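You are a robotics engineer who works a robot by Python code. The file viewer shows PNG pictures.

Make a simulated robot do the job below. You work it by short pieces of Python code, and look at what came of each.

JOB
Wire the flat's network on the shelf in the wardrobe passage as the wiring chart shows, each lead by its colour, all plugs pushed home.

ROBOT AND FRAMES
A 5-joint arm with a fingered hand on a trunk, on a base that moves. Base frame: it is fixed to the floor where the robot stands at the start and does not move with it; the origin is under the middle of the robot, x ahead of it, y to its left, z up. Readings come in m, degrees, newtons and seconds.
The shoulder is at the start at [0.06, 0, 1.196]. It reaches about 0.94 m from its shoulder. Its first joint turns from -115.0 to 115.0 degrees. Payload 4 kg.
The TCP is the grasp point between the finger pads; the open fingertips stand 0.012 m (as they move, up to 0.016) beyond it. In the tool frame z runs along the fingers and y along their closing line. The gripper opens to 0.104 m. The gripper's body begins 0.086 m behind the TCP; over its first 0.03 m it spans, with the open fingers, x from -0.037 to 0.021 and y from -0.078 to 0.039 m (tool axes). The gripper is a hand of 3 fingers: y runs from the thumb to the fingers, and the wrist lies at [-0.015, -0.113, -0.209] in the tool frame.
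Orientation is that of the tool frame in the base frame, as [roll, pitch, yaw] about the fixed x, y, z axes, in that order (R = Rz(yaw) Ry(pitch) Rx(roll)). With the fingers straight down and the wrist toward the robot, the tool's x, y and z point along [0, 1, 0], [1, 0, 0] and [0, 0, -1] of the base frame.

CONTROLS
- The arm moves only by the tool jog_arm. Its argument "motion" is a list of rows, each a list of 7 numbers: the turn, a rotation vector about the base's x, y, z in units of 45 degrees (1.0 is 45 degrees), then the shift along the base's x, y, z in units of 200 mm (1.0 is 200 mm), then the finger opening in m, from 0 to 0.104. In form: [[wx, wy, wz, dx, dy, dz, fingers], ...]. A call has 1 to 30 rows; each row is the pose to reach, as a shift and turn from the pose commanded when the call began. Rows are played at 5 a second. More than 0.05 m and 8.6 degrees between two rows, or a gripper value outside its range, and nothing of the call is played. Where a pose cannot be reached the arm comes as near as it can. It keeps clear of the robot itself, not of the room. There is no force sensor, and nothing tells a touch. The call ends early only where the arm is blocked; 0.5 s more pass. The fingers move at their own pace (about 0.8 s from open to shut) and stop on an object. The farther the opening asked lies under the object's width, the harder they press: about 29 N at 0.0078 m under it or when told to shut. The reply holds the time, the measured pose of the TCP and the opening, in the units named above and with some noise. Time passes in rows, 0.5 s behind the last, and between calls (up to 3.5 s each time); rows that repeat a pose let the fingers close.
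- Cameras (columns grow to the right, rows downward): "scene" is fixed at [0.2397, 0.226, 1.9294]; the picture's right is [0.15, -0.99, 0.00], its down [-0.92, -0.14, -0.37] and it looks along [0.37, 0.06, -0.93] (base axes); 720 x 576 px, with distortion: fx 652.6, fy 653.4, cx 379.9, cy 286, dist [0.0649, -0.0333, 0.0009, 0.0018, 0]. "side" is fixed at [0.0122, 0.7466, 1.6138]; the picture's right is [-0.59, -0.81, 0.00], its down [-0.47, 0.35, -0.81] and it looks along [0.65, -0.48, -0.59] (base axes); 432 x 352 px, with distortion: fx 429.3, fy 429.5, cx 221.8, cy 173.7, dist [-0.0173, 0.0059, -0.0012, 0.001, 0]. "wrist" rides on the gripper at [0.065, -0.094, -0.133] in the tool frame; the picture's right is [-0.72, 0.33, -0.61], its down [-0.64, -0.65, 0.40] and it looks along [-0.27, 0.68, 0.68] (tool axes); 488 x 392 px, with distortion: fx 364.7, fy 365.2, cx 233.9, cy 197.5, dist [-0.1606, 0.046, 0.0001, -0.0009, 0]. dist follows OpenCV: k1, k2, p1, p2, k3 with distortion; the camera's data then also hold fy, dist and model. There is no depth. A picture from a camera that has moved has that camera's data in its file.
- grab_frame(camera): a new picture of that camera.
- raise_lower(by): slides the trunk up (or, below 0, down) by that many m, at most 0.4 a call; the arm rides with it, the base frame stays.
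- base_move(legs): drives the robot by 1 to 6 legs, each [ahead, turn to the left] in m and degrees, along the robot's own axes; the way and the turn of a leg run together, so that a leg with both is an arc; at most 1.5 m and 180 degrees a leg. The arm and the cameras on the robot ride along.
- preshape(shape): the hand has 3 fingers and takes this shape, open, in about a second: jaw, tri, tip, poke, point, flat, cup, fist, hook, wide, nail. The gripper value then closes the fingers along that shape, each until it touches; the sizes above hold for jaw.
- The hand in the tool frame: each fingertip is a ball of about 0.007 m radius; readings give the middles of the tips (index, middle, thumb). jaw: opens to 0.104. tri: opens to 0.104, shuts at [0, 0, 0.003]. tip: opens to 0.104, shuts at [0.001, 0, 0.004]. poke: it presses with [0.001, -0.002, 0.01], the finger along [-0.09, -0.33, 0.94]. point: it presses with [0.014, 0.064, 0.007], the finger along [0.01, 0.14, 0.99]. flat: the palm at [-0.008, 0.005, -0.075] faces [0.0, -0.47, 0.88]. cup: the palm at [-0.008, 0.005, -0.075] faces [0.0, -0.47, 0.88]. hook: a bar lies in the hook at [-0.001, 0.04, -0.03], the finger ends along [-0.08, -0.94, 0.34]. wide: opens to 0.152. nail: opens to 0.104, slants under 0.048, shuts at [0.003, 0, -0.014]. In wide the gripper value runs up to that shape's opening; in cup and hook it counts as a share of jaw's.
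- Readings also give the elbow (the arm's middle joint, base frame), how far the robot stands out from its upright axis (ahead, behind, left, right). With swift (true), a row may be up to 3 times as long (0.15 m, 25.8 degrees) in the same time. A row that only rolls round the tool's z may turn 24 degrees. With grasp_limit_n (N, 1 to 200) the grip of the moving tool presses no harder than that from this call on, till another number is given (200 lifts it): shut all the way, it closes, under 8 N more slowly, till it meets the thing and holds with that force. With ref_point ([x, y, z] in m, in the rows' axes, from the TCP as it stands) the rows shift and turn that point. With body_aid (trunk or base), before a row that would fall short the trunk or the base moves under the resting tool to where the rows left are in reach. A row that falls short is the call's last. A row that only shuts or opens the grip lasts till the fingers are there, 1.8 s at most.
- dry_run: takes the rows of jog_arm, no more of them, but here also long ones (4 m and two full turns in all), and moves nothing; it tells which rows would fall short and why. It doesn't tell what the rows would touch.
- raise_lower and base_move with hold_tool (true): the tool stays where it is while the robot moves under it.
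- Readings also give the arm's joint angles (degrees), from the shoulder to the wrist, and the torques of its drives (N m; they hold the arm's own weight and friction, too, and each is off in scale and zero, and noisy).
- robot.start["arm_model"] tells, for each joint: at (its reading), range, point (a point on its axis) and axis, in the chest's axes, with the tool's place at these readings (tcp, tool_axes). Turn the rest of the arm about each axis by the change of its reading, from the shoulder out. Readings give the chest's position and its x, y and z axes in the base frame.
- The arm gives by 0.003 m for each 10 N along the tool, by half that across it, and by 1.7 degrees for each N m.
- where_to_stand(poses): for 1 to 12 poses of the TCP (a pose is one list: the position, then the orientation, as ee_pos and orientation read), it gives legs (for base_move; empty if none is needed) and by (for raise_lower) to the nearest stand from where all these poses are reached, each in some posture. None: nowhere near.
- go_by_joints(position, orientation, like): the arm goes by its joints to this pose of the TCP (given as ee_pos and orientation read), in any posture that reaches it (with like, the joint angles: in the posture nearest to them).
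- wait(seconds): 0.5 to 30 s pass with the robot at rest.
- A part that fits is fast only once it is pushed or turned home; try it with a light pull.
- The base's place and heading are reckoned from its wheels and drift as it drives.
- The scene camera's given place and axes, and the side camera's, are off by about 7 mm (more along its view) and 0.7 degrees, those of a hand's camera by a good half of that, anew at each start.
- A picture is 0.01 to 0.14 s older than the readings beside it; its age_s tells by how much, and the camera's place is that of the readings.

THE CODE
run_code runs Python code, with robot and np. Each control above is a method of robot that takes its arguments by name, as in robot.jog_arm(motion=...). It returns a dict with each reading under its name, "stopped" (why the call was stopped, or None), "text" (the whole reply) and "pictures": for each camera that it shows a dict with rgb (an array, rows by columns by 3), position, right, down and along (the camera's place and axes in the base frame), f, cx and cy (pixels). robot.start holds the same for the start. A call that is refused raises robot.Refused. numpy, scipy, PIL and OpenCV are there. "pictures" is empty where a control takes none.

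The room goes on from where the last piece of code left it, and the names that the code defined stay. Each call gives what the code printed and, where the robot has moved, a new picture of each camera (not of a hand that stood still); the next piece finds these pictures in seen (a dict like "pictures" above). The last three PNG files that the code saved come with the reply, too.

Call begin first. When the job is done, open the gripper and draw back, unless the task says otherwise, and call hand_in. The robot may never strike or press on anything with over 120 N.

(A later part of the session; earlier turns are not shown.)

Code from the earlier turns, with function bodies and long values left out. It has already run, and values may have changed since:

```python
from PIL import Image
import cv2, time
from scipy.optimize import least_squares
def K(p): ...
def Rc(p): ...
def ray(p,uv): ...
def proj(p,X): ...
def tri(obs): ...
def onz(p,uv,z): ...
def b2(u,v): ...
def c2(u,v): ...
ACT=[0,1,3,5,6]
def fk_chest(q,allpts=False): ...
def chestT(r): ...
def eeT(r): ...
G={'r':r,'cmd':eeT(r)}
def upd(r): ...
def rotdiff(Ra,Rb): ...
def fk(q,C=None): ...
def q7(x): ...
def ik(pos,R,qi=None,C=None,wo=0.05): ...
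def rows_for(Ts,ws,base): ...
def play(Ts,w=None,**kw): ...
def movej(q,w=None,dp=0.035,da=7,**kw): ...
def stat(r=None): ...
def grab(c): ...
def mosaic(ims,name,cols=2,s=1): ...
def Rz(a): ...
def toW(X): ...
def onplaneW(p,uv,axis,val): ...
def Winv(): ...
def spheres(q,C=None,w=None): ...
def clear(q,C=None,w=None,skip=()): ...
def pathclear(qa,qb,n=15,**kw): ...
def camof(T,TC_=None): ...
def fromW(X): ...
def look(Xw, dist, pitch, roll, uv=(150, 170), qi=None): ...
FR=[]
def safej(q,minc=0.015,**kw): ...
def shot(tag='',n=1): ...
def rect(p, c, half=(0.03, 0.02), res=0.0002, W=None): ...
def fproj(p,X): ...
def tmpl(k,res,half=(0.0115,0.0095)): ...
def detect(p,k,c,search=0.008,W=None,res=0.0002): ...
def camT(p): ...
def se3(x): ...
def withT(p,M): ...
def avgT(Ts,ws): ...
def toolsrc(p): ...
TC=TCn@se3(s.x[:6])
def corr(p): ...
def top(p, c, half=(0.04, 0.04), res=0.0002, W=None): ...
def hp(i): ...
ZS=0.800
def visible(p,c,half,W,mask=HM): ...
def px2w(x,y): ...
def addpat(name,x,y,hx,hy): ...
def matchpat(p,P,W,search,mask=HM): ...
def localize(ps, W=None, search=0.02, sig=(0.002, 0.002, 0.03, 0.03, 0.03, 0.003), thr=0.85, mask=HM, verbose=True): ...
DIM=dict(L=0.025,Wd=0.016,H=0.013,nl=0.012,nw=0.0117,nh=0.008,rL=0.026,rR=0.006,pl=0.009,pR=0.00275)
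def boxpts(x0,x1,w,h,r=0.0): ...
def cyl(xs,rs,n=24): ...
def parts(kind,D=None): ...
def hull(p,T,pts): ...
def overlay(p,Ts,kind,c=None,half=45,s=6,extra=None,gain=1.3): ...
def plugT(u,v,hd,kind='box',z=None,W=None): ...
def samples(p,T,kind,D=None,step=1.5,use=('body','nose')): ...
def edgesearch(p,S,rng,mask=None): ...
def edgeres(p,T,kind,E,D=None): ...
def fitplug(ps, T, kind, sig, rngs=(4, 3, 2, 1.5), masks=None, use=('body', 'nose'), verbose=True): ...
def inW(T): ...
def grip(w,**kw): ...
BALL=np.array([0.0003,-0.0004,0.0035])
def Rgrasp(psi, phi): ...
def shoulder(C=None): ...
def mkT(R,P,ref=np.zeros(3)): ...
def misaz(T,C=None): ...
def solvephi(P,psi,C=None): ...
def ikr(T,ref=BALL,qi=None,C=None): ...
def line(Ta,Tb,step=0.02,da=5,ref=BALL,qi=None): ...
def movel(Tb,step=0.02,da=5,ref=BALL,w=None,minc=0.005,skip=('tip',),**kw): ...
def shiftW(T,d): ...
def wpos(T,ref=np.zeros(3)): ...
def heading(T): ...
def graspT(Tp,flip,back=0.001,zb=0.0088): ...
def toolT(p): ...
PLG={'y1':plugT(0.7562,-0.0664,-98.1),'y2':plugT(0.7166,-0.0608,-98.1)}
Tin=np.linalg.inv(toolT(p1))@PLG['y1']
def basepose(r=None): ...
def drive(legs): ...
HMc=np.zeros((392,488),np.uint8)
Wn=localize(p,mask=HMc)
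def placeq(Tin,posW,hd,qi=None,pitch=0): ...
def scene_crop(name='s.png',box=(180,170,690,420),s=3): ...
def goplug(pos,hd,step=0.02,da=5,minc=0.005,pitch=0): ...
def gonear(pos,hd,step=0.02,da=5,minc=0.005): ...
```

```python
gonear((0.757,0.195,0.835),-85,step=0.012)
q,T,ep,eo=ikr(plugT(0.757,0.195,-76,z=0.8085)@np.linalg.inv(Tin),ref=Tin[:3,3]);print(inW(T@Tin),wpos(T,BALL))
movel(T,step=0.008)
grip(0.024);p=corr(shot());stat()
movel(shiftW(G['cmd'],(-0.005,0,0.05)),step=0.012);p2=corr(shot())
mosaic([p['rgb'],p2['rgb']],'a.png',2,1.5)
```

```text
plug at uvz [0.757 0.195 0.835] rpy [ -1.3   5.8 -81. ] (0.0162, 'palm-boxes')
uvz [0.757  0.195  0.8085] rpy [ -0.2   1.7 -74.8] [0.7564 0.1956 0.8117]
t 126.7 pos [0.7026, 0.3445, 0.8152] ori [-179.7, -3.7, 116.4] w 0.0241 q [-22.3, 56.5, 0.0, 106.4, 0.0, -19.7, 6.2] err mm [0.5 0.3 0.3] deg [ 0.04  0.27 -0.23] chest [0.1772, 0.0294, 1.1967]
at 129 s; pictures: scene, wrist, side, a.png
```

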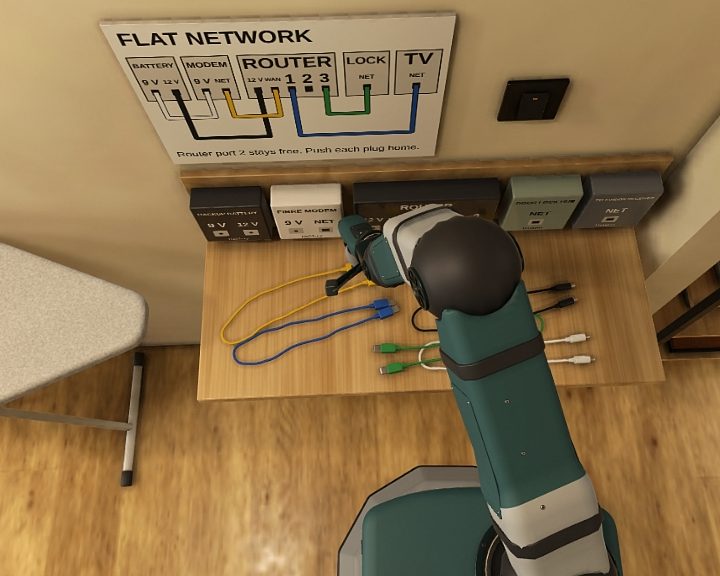

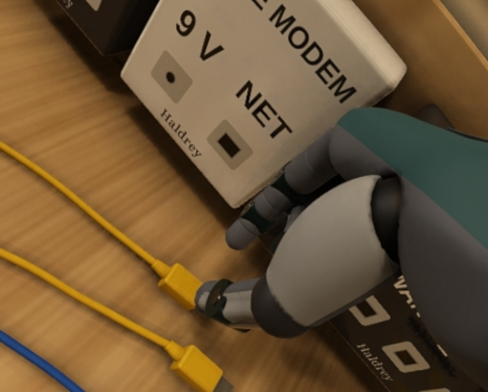

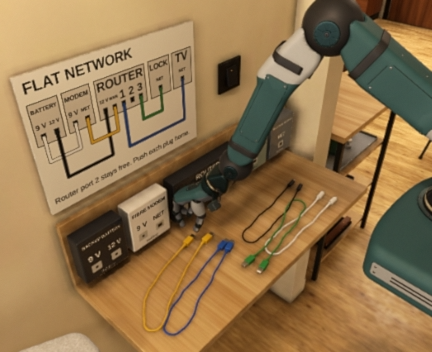

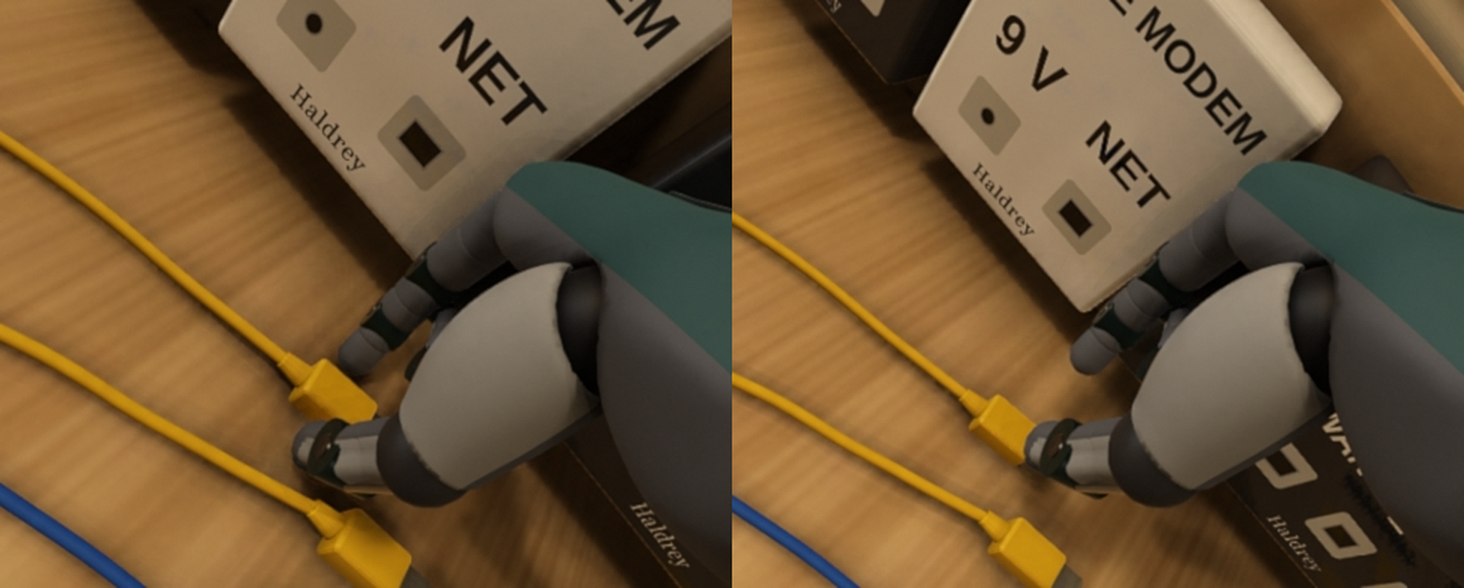

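```python
movel(shiftW(G['cmd'],(-0.04,0,0.05)))
ims=[]
for tgt,d,pi,ro in[((0.665,-0.11,0.803),0.215,165,60),((0.665,-0.11,0.803),0.215,175,130)]:
    q,e=look(tgt,d,pi,ro,uv=(170,200));print(q.round(1),e,clear(q));safej(q,0.01);p=corr(shot('x',2))
    ims.append(cv2.resize((p['rgb'][60:340,30:310]*1.5).clip(0,255).astype(np.uint8),None,fx=3.3,fy=3.3,interpolation=cv2.INTER_CUBIC))
mosaic(ims,'a.png',2)
```

```text
[ 17.3  43.7   0.  130.8   0.   -9.5  60. ] 1.1610784629727726e-10 (0.0199, 'tip-shelf')
[  9.3  42.7   0.  127.6   0.    4.7 130. ] 1.0639007977326537e-12 (0.025, 'tip-shelf')
at 136 s; pictures: scene, wrist, side, a.png
```

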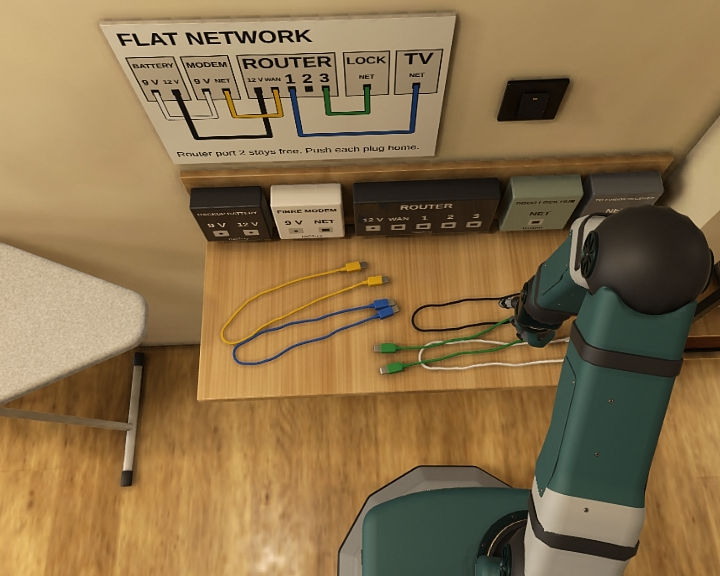

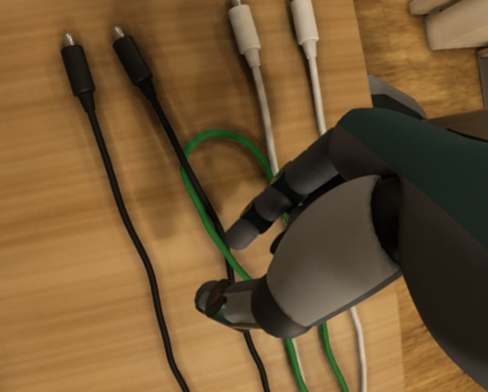

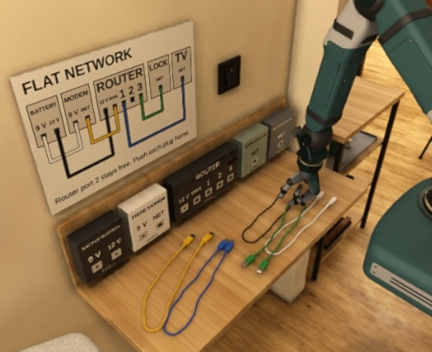

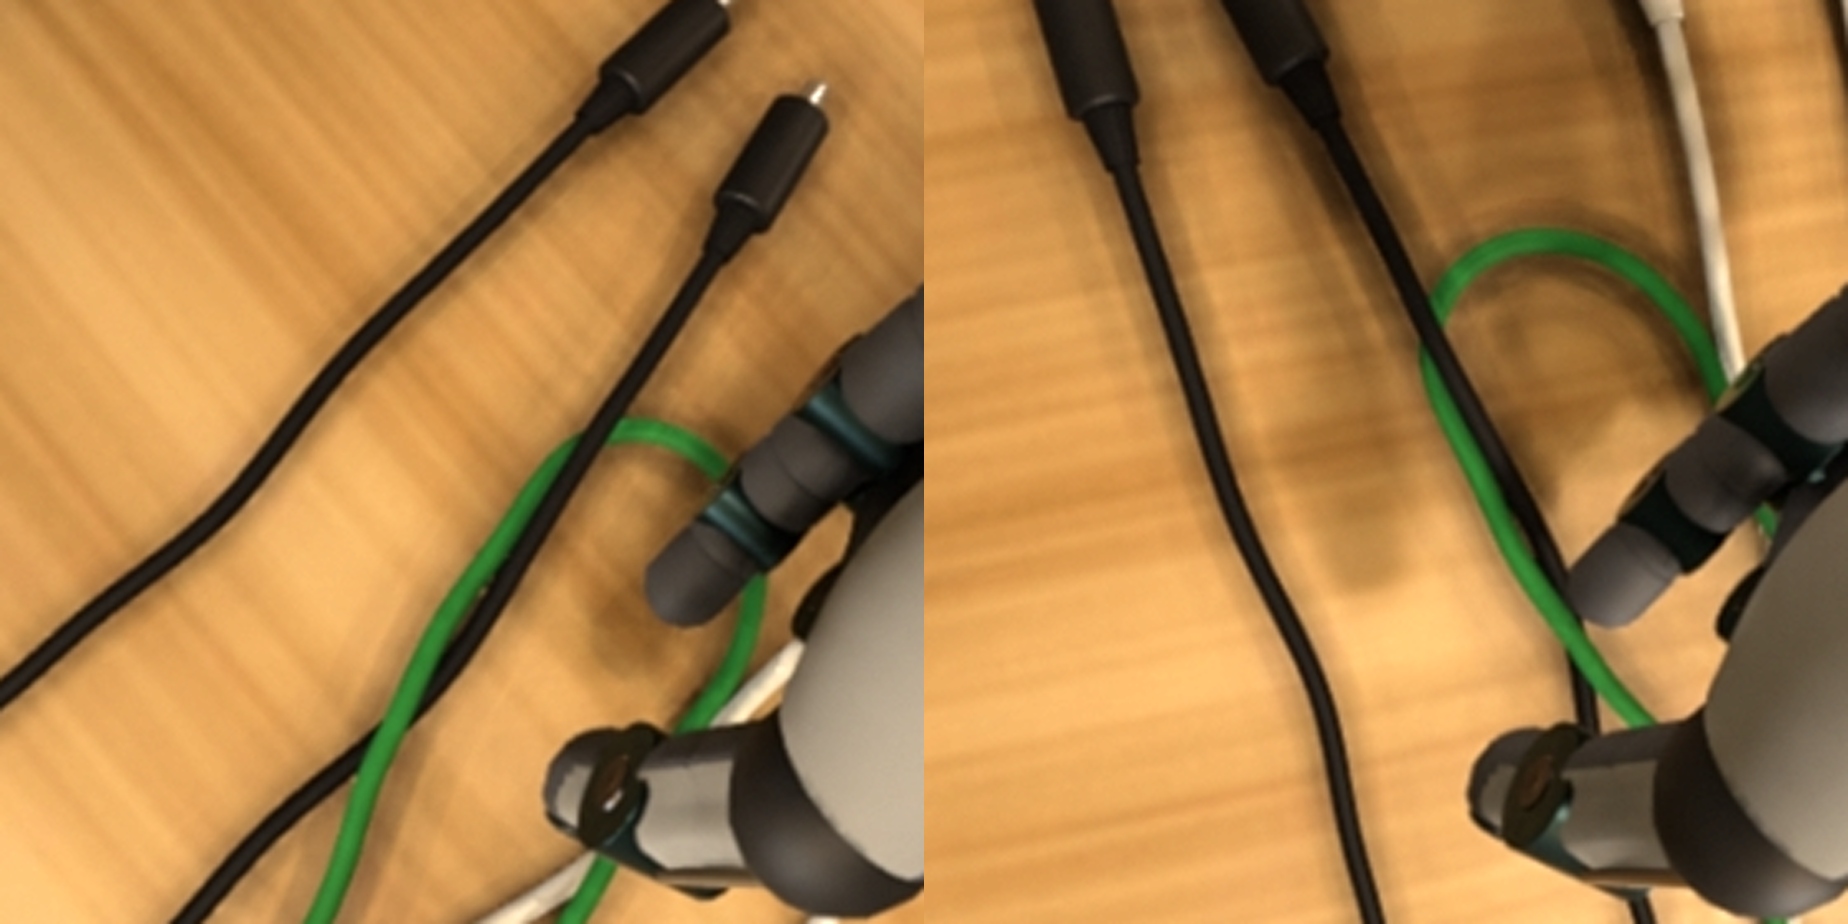

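```python
FLAT=[1e-4,1e-4,0.15,0.004,0.004,1e-5]
def plugfrompx(p,uvb,uvn,kind):
    z=ZS+(DIM['H']/2 if kind=='box' else DIM['rR'])
    def on(uv):
        o,d=ray(p,uv);Wi=Winv();o=Wi[:3,:3]@o+Wi[:3,3];d=Wi[:3,:3]@d;return o+d*(z-o[2])/d[2]
    b,n=on(uvb),on(uvn);return plugT(b[0],b[1],np.degrees(np.arctan2(n[1]-b[1],n[0]-b[0])),kind)
pa,pb=corr(FR[-2]),corr(FR[-1])
PLG['k1']=fitplug([pa,pb],plugfrompx(pb,(77,70),(67,36),'rnd'),'rnd',FLAT)
PLG['k2']=fitplug([pa,pb],plugfrompx(pb,(133,60),(116,30),'rnd'),'rnd',FLAT)
print(inW(PLG['k1']),inW(PLG['k2']))
Tg,phi=graspT(PLG['k1'],True,back=0.0,zb=0.0082);print(phi)
grip(0.02)
movel(shiftW(G['cmd'],(0,0,0.04)))
qh,M,ep,eo=ikr(shiftW(Tg,(0,0,0.035)));print(qh,ep,eo,clear(qh));safej(qh,0.01);p=corr(shot());stat()
mosaic([overlay(pb,[PLG['k1'],PLG['k2']],'rnd',half=70,s=5,c=(100,70),gain=2),overlay(p,[PLG['k1'],PLG['k2']],'rnd',half=70,s=5,gain=2)],'a.png')
```

```text
fit n 126 med px 0.56 d deg [-0.   0.   1.7] mm [-0.11 -0.28  0.  ]
fit n 126 med px 0.52 d deg [-0.  -0.  -1.1] mm [0.19 0.45 0.  ]
uvz [ 0.7032 -0.1925  0.806 ] rpy [ -0.    0.  -81.9] uvz [ 0.6723 -0.1931  0.806 ] rpy [ -0.   -0.  -72.1]
-23.963090326093855
[ 17.7232  49.179    0.     123.4603   0.     -35.7782 -36.4279] 3.565455812993408e-10 0.0006298911366900572 (0.0368, 'tip-shelf')
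t 143.5 pos [0.7272, -0.0464, 0.8464] ori [-179.8, 23.8, 109.8] w 0.0195 q [17.7, 49.0, 0.0, 123.3, 0.0, -35.2, -36.5] err mm [ 0.6 -1.1  0.3] deg [0.08 0.23 0.11] chest [0.1772, 0.0293, 1.1967]
at 144 s; pictures: scene, wrist, side, a.png
```

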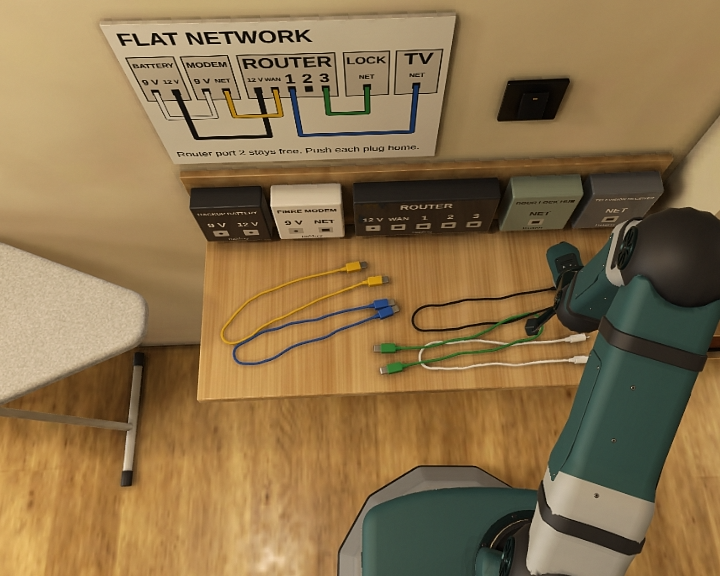

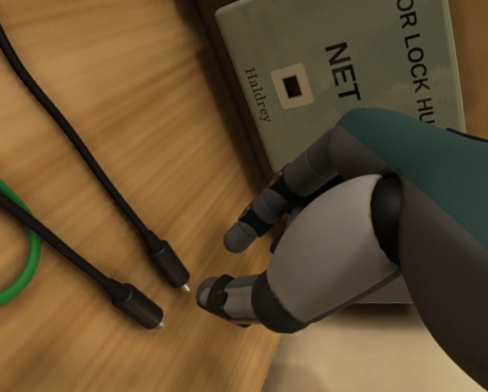

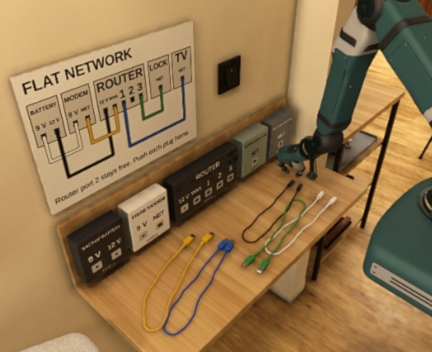

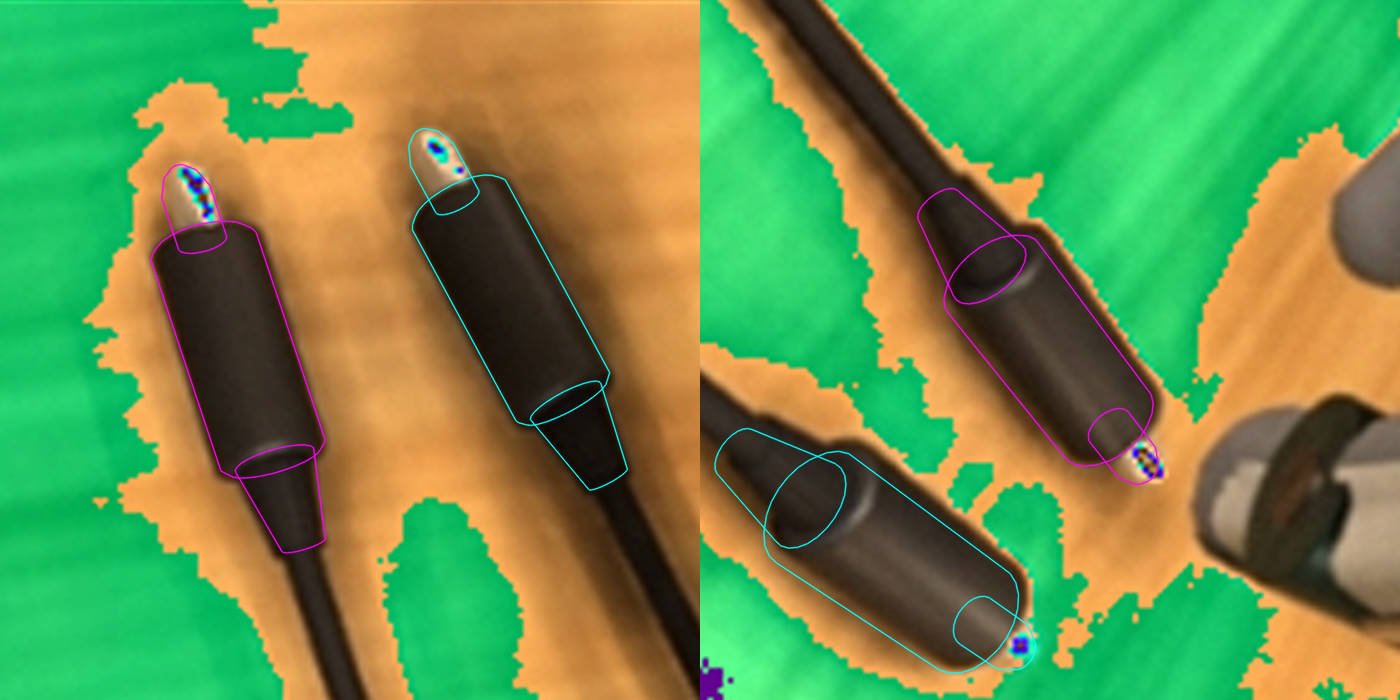

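```python
Wn=localize(p,mask=HMc,sig=(0.001,0.001,0.001,0.002,0.002,0.001))
for k in('k1','k2'):
    PLG[k]=fitplug([pa,pb,p],PLG[k],'rnd',[1e-4,0.02,0.1,.003,.003,.002],rngs=(3,2,1.5),use=('body',));print(inW(PLG[k]))
PLG['k1']=fitplug(p,PLG['k1'],'rnd',FLAT,rngs=(2,1.5),use=('body',));print(inW(PLG['k1']))
def pick(Tp,flip,back=0.0,zb=0.0085,force=15,lift=0.03,kind='box',Tg=None):
    global Tin
    if Tg is None:Tg,phi=graspT(Tp,flip,back,zb);print('phi',phi)
    movel(shiftW(Tg,(0,0,0.018)));movel(Tg,step=0.007);p0=corr(shot())
    print('balls at',wpos(toolT(p0),BALL),'plug',wpos(Tp))
    grip(0.0,grasp_limit_n=force);p1=corr(shot());print('w',G['r']['width'],G['r']['fingertips'])
    Tin=np.linalg.inv(toolT(p1))@Tp
    movel(shiftW(Tg,(0,0,lift)),step=0.008);p2=corr(shot());print('w',G['r']['width'],G['r']['fingertips'])
    mosaic([overlay(p0,Tp,kind,half=55,s=5),overlay(p1,Tp,kind,half=55,s=5),overlay(p2,toolT(p2)@Tin,kind,half=55,s=5)],'a.png',3)
    return p0,p1,p2
ps=pick(PLG['k1'],True,zb=0.0082,kind='rnd')
```

```text
loc n 3 rms px 0.06 rot [ 0.02 -0.01  0.  ] shift mm [-0.1  0.3  0.5] 
fit n 170 med px 0.27 d deg [-0.   0.5 -1.3] mm [-1.22 -0.49  2.6 ]
uvz [ 0.7025 -0.1914  0.8086] rpy [ -0.    0.5 -83.2]
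fit n 180 med px 0.45 d deg [-0.   4.1 -0.5] mm [-1.32  0.15  3.13]
uvz [ 0.672  -0.1918  0.8091] rpy [ -0.    4.1 -72.6]
fit n 59 med px 0.27 d deg [-0. -0.  0.] mm [-0.29 -0.04  0.  ]
uvz [ 0.7025 -0.1911  0.8086] rpy [ -0.    0.5 -83.1]
phi -22.66479904365873
balls at [ 0.7018 -0.1911  0.8095] plug [ 0.7025 -0.1911  0.8086]
w 0.0091 [[0.0013, 0.0103, 0.004], [-0.0085, -0.0029, -0.054], [0.0, -0.0106, 0.0021]]
w 0.0076 [[0.0013, 0.0103, 0.004], [-0.0087, -0.0012, -0.0593], [0.0005, -0.0114, 0.0036]]
at 150 s; pictures: scene, wrist, side, a.png
```

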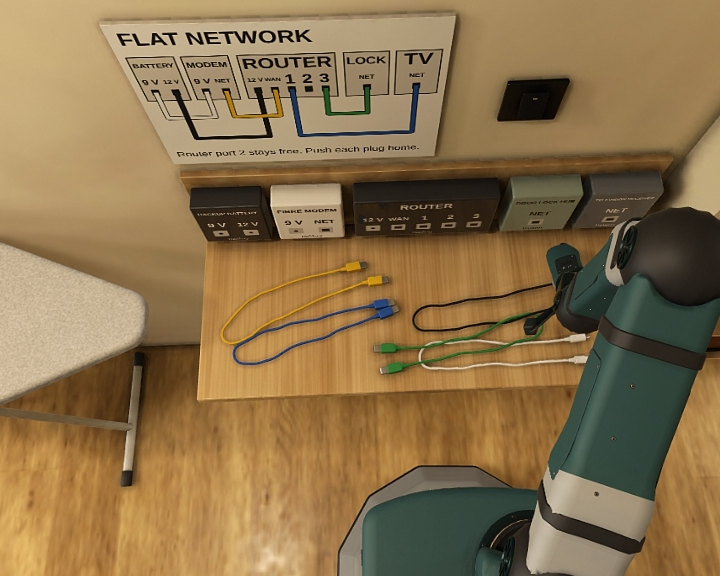

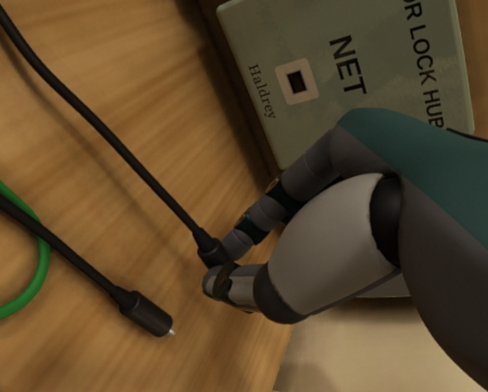

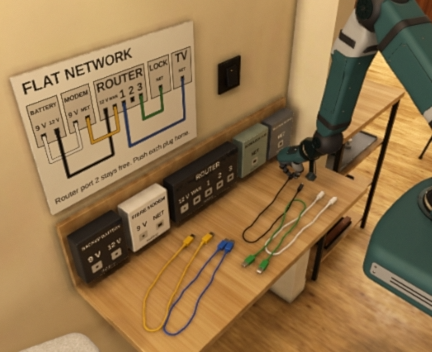

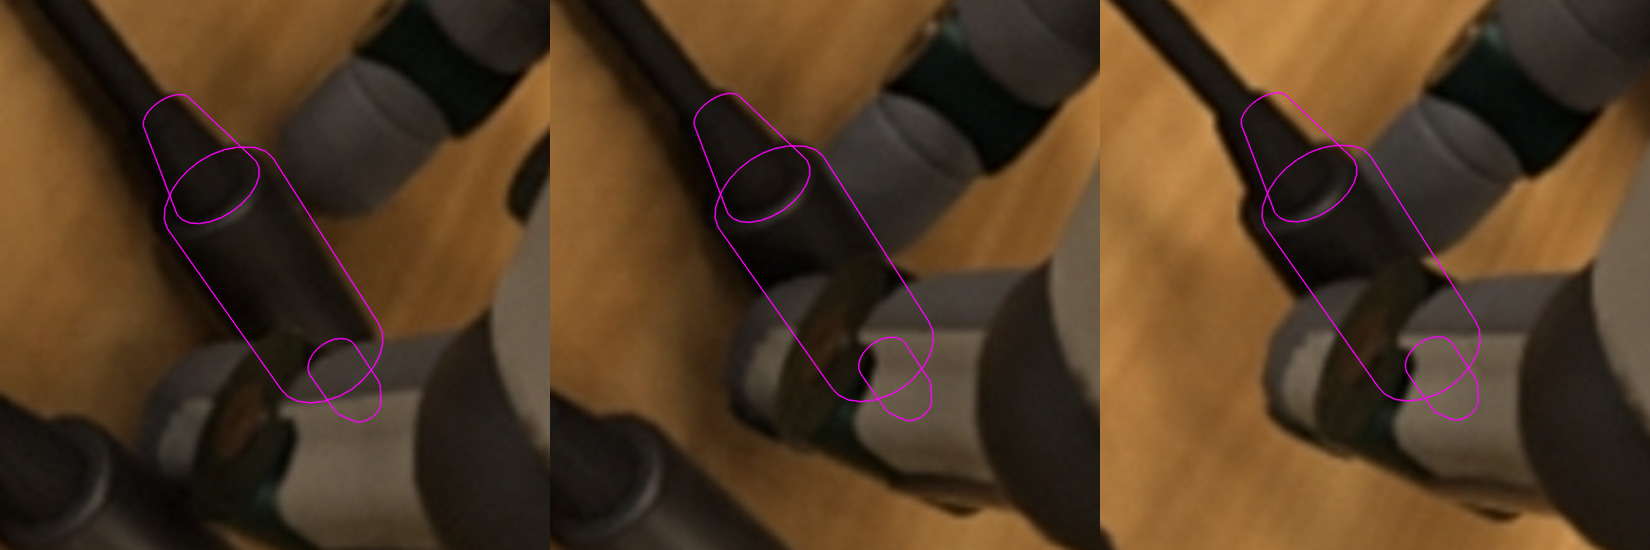

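```python
robot.wait(seconds=4);p3=corr(shot());print(G['r']['width'],G['r']['fingertips'])
mosaic([overlay(p,toolT(p)@Tin,'rnd',half=55,s=6,gain=2.0) for p in(ps[2],p3)],'a.png',3)
```

```text
0.0076 [[0.0013, 0.0103, 0.004], [-0.0087, -0.0012, -0.0593], [0.0005, -0.0114, 0.0036]]
at 154 s; pictures: scene, wrist, side, a.png
```

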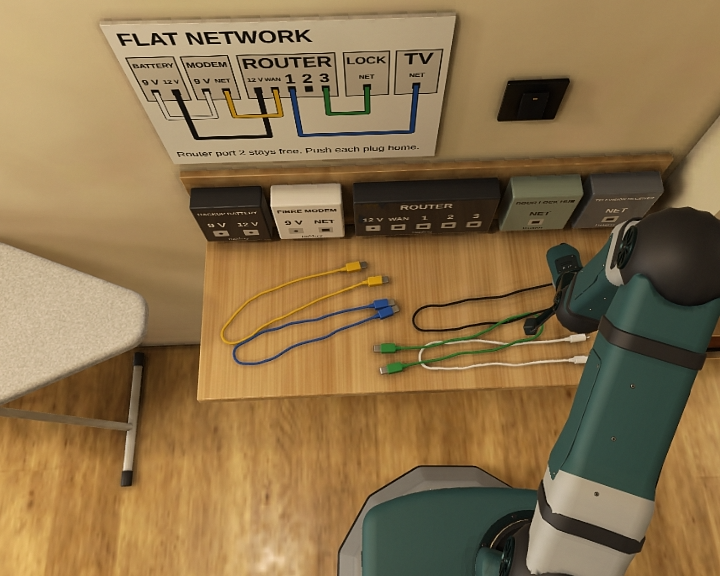

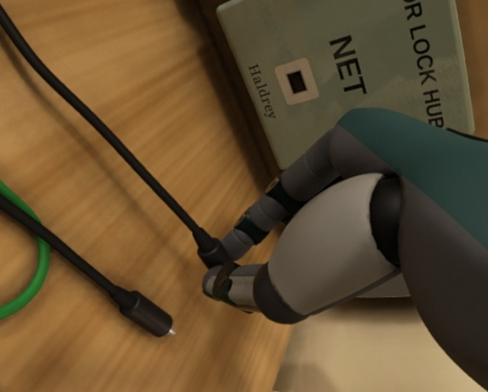

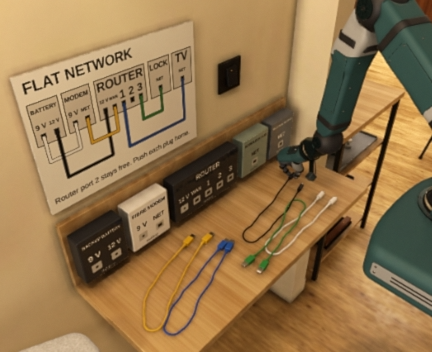

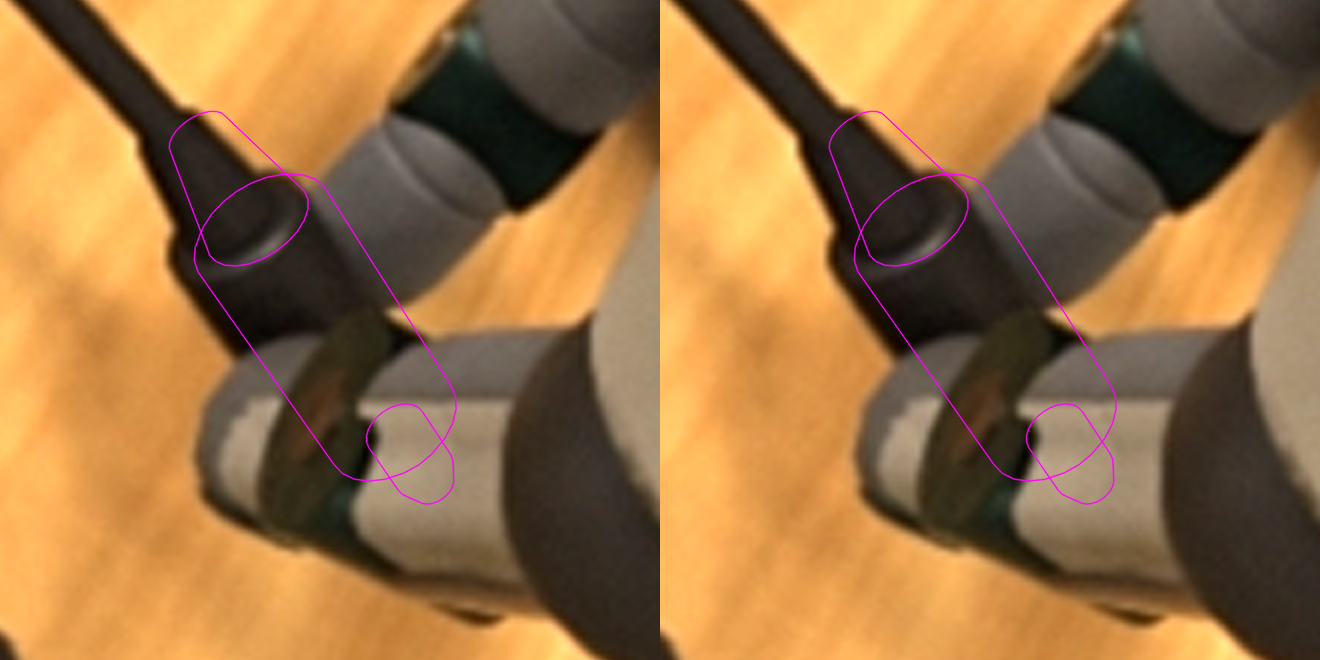

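```python
def snap(cam='side',box=None,s=3):
    p=grab(cam);im=Image.fromarray(p['rgb'])
    box=box or((120,110,400,340) if cam=='side' else (180,170,690,420));return im.crop(box).resize((int((box[2]-box[0])*s),int((box[3]-box[1])*s)),Image.LANCZOS)
ims=[]
gonear((0.735,-0.17,0.93),-90);gonear((0.735,-0.08,0.98),-90,step=0.012);ims.append(snap())
gonear((0.735,0.0,1.02),-90,step=0.012);ims.append(snap())
mosaic(ims,'a.png');print(G['r']['width'])
```

```text
plug at uvz [ 0.735 -0.17   0.93 ] rpy [  1.8   5.  -85.6] (0.0437, 'finger-boxes')
plug at uvz [ 0.735 -0.08   0.98 ] rpy [  2.2  10.  -81.7] (0.0628, 'tip-boxes')
plug at uvz [ 0.735 -0.     1.02 ] rpy [  1.3  14.9 -78.7] (0.0803, 'tip-boxes')
0.0075
at 161 s; pictures: scene, wrist, side, a.png
```

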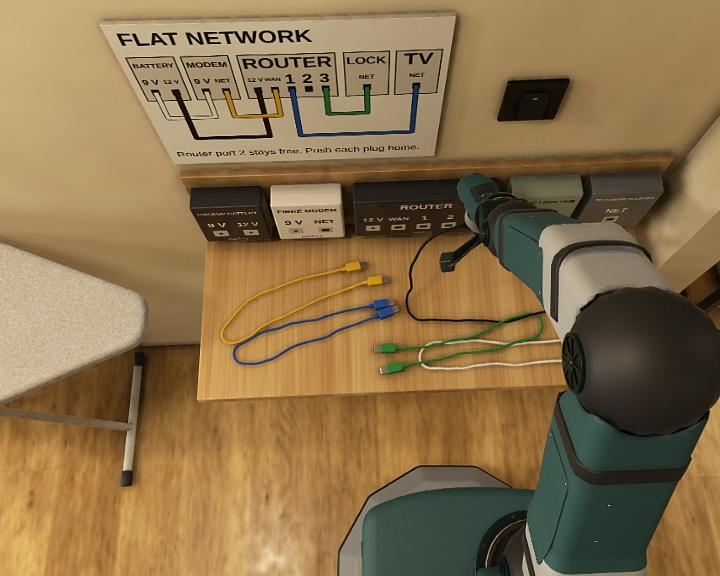

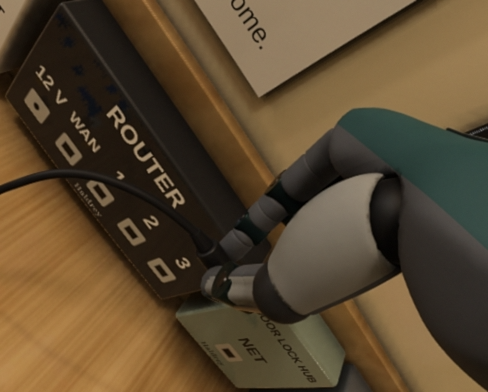

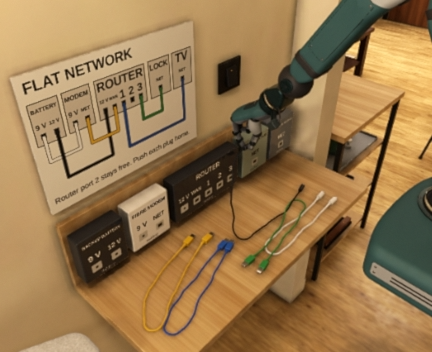

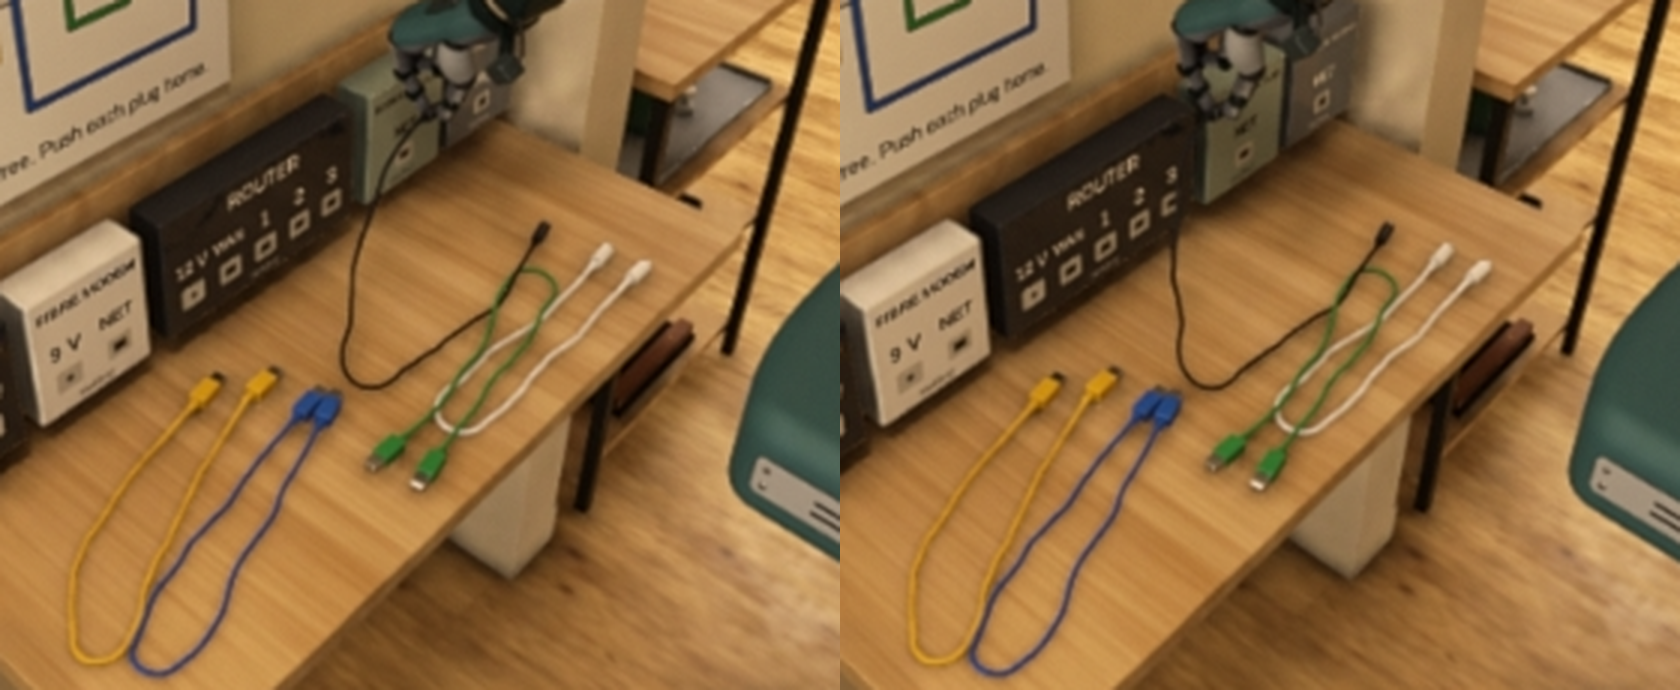

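```python
ims=[]
gonear((0.72,0.12,1.03),-75,step=0.015);ims.append(snap(s=2.2))
gonear((0.71,0.2,1.02),-60,step=0.012);ims.append(snap(s=2.2))
gonear((0.70,0.26,1.01),-50,step=0.012);ims.append(snap(s=2.2))
mosaic(ims,'a.png',3);print(G['r']['width'])
```

```text
plug at uvz [0.72 0.12 1.03] rpy [  1.5  14.4 -64. ] (0.0987, 'tip-boxes')
plug at uvz [0.71 0.2  1.02] rpy [  2.1  11.1 -50.9] (0.1021, 'tip-boxes')
plug at uvz [0.7  0.26 1.01] rpy [  2.2   9.2 -42.3] (0.1071, 'tip-boxes')
0.0
at 169 s; pictures: scene, wrist, side, a.png
```

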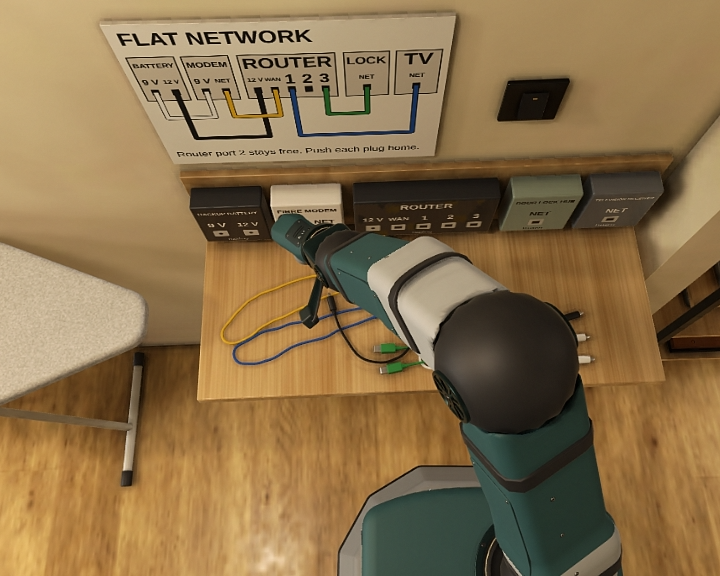

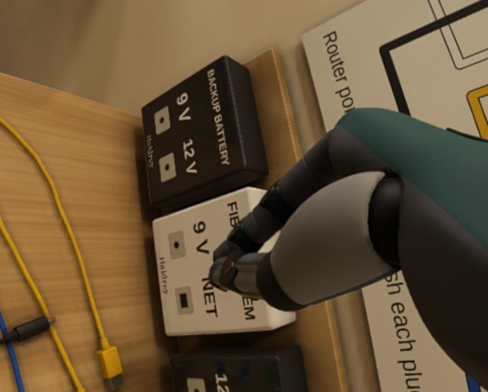

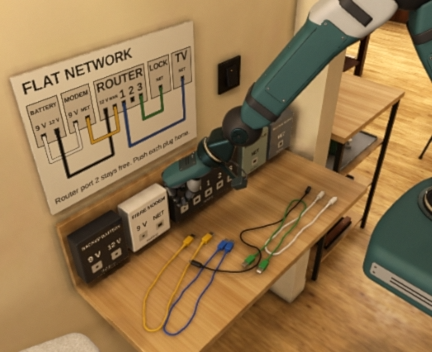

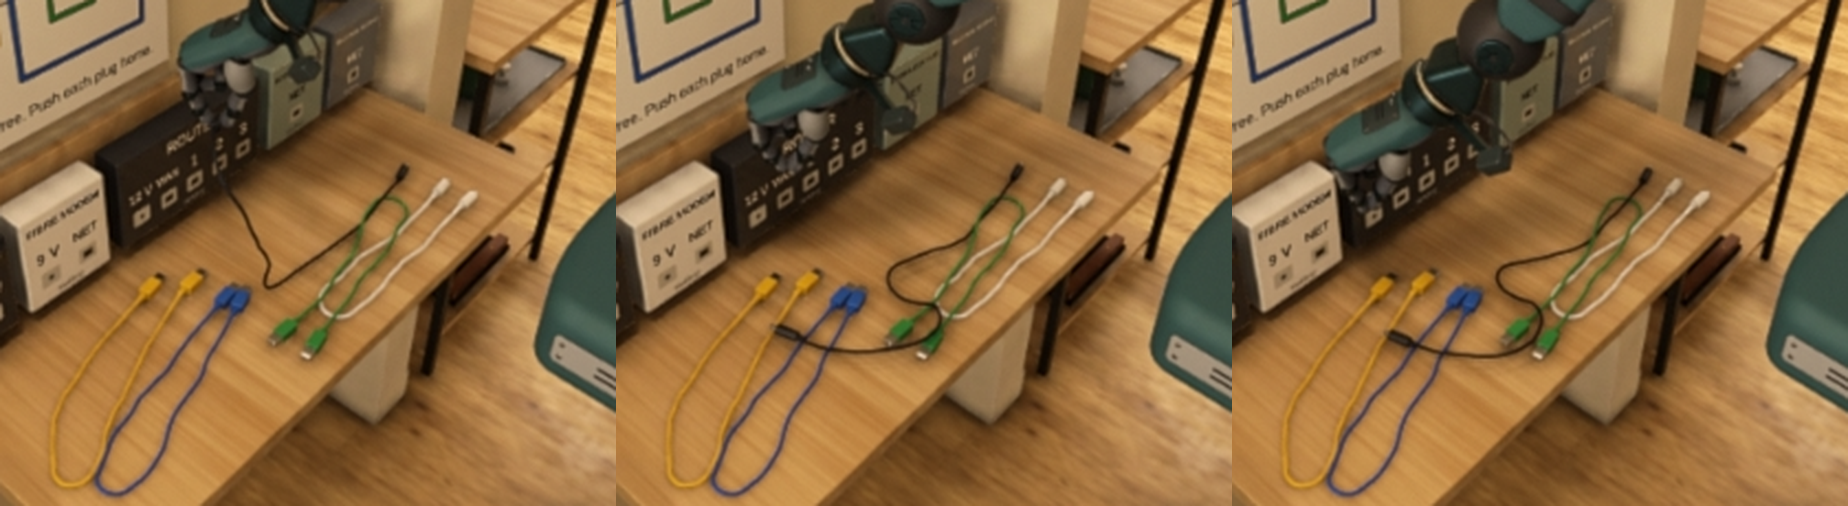

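```python
grip(0.05)
ims=[]
r=upd(robot.preshape(shape='nail'));G['w']=0.104
for w in(0.05,0.036,0.024,0.016,0.012):
    grip(w);p=corr(shot());print(w,p['r']['width'],p['r']['fingertips'])
    im=cv2.resize(p['rgb'],None,fx=3,fy=3,interpolation=cv2.INTER_CUBIC);pc=camof(np.eye(4))
    for ft in np.array(p['r']['fingertips'])[[0,2]]:
        uv=fproj(pc,ft)[0];d=np.linalg.norm(ft-TC[:3,3]);cv2.circle(im,tuple(((uv+.5)*3-.5).round().astype(int)),int(3*365*.007/d),(0,255,0),1)
    ims.append(im[500:1100,450:1100])
ims.append(snap(box=(150,130,280,250),s=5))
mosaic(ims,'a.png',3)
```

```text
0.05 0.0498 [[0.0015, 0.0321, -0.0119], [-0.0088, -0.0042, -0.047], [0.0005, -0.032, -0.0131]]
0.036 0.0351 [[0.0015, 0.0259, -0.014], [-0.0091, -0.0039, -0.0466], [0.0011, -0.0263, -0.0155]]
0.024 0.0249 [[0.0021, 0.02, -0.0135], [-0.0091, -0.0039, -0.0466], [0.002, -0.0196, -0.0146]]
0.016 0.016 [[0.0041, 0.0144, -0.0133], [-0.0091, -0.0039, -0.0466], [0.0031, -0.0167, -0.0158]]
0.012 0.012 [[0.0027, 0.0127, -0.0129], [-0.009, -0.0042, -0.0472], [0.0029, -0.0137, -0.0153]]
at 179 s; pictures: scene, wrist, side, a.png
```

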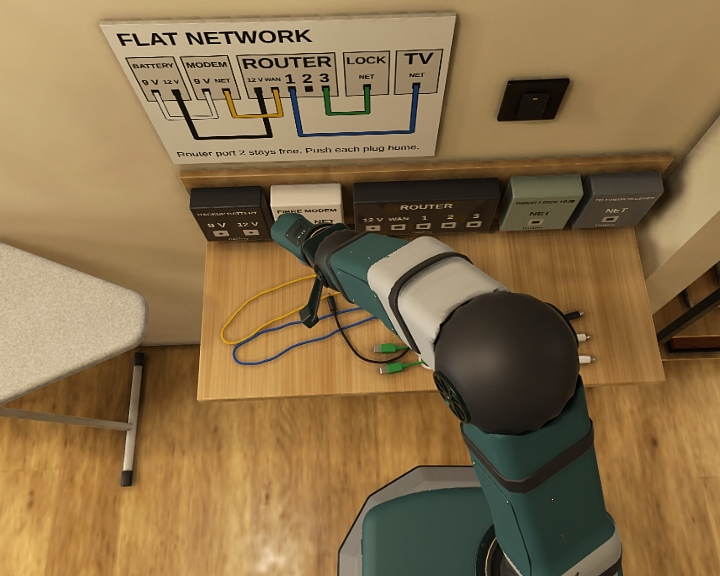

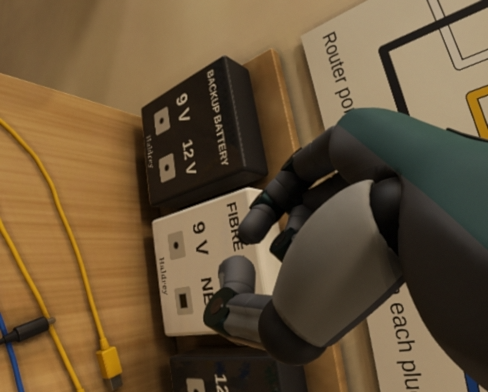

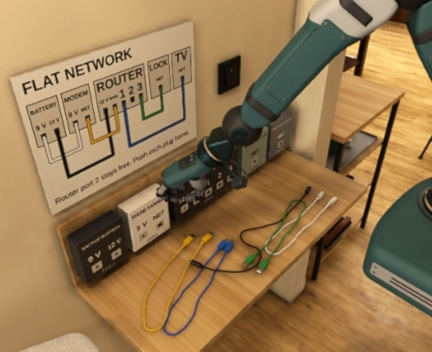

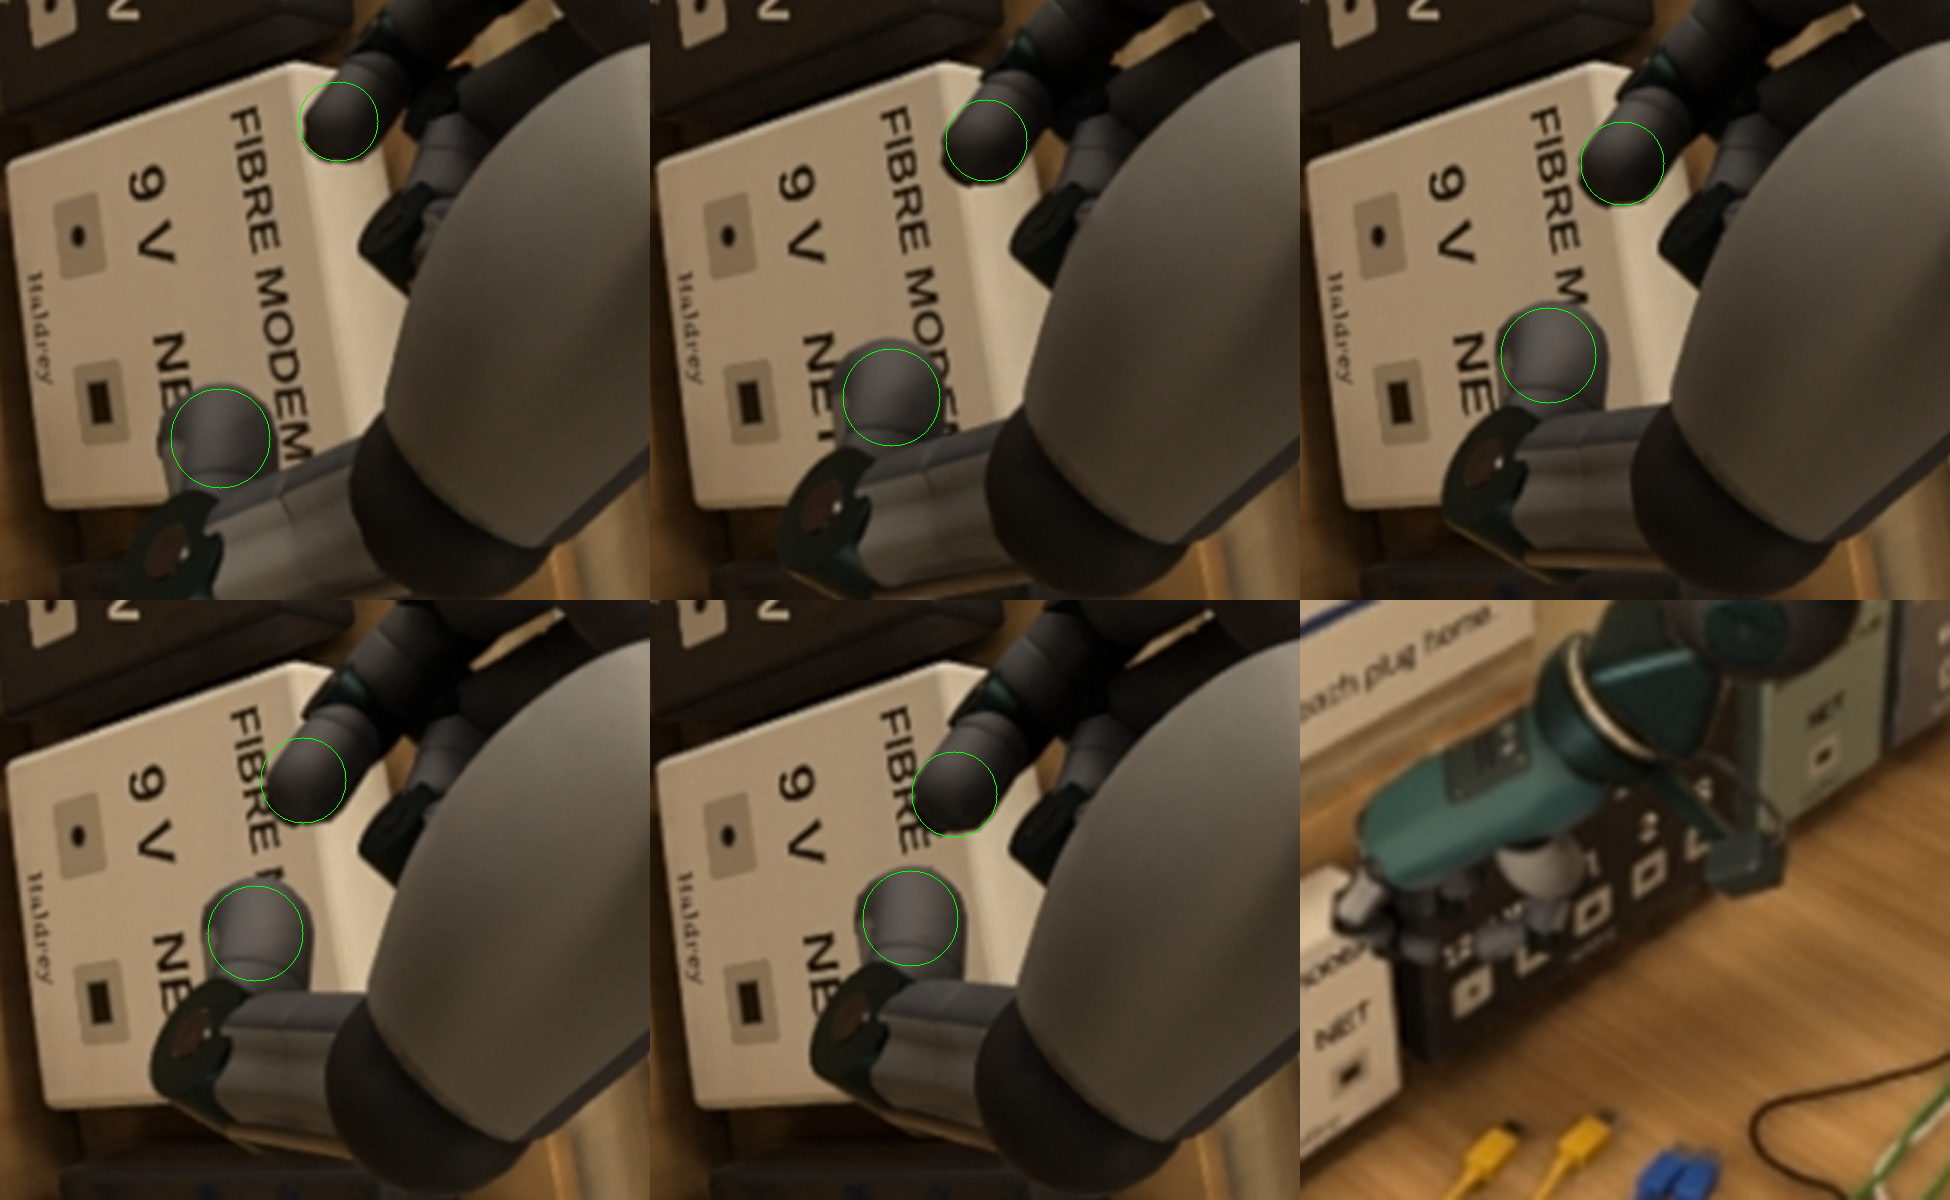

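```python
grip(0.04);r=upd(robot.preshape(shape='tip'));G['w']=0.104
grip(0.05)
ims=[];V=[]
for tgt,d,pi,ro in[((0.68,0.21,0.803),0.235,172,60),((0.68,0.19,0.803),0.225,150,110)]:
    q,e=look(tgt,d,pi,ro,uv=(160,190));print(q.round(1),e,clear(q));safej(q,0.01);p=corr(shot('x',2));V.append(p)
    ims.append(cv2.resize((p['rgb'][40:340,0:300]*1.5).clip(0,255).astype(np.uint8),None,fx=3,fy=3,interpolation=cv2.INTER_CUBIC))
    localize(p)
mosaic(ims,'a.png',2)
```

```text
[-23.   43.2   0.  117.2   0.   11.5  60. ] 4.532987722050518e-14 (0.0367, 'tip-shelf')
localize: too few 0 0
[-26.2  51.2   0.  135.6   0.  -36.9 110. ] 9.89794030901799e-08 (0.0034, 'tip-shelf')
Traceback (most recent call last):
  File "code36", line 6, in <module>
    q,e=look(tgt,d,pi,ro,uv=(160,190));print(q.round(1),e,clear(q));safej(q,0.01);p=corr(shot('x',2));V.append(p)
                                                                    ~~~~~^^^^^^^^
  File "code8", line 13, in safej
    if c[0]<minc: raise Exception('path not clear %s'%(c,))
                  ^^^^^^^^^^^^^^^^^^^^^^^^^^^^^^^^^^^^^^^^^
Exception: path not clear (0.0016, 'tip-shelf')
at 186 s; pictures: scene, wrist, side
```

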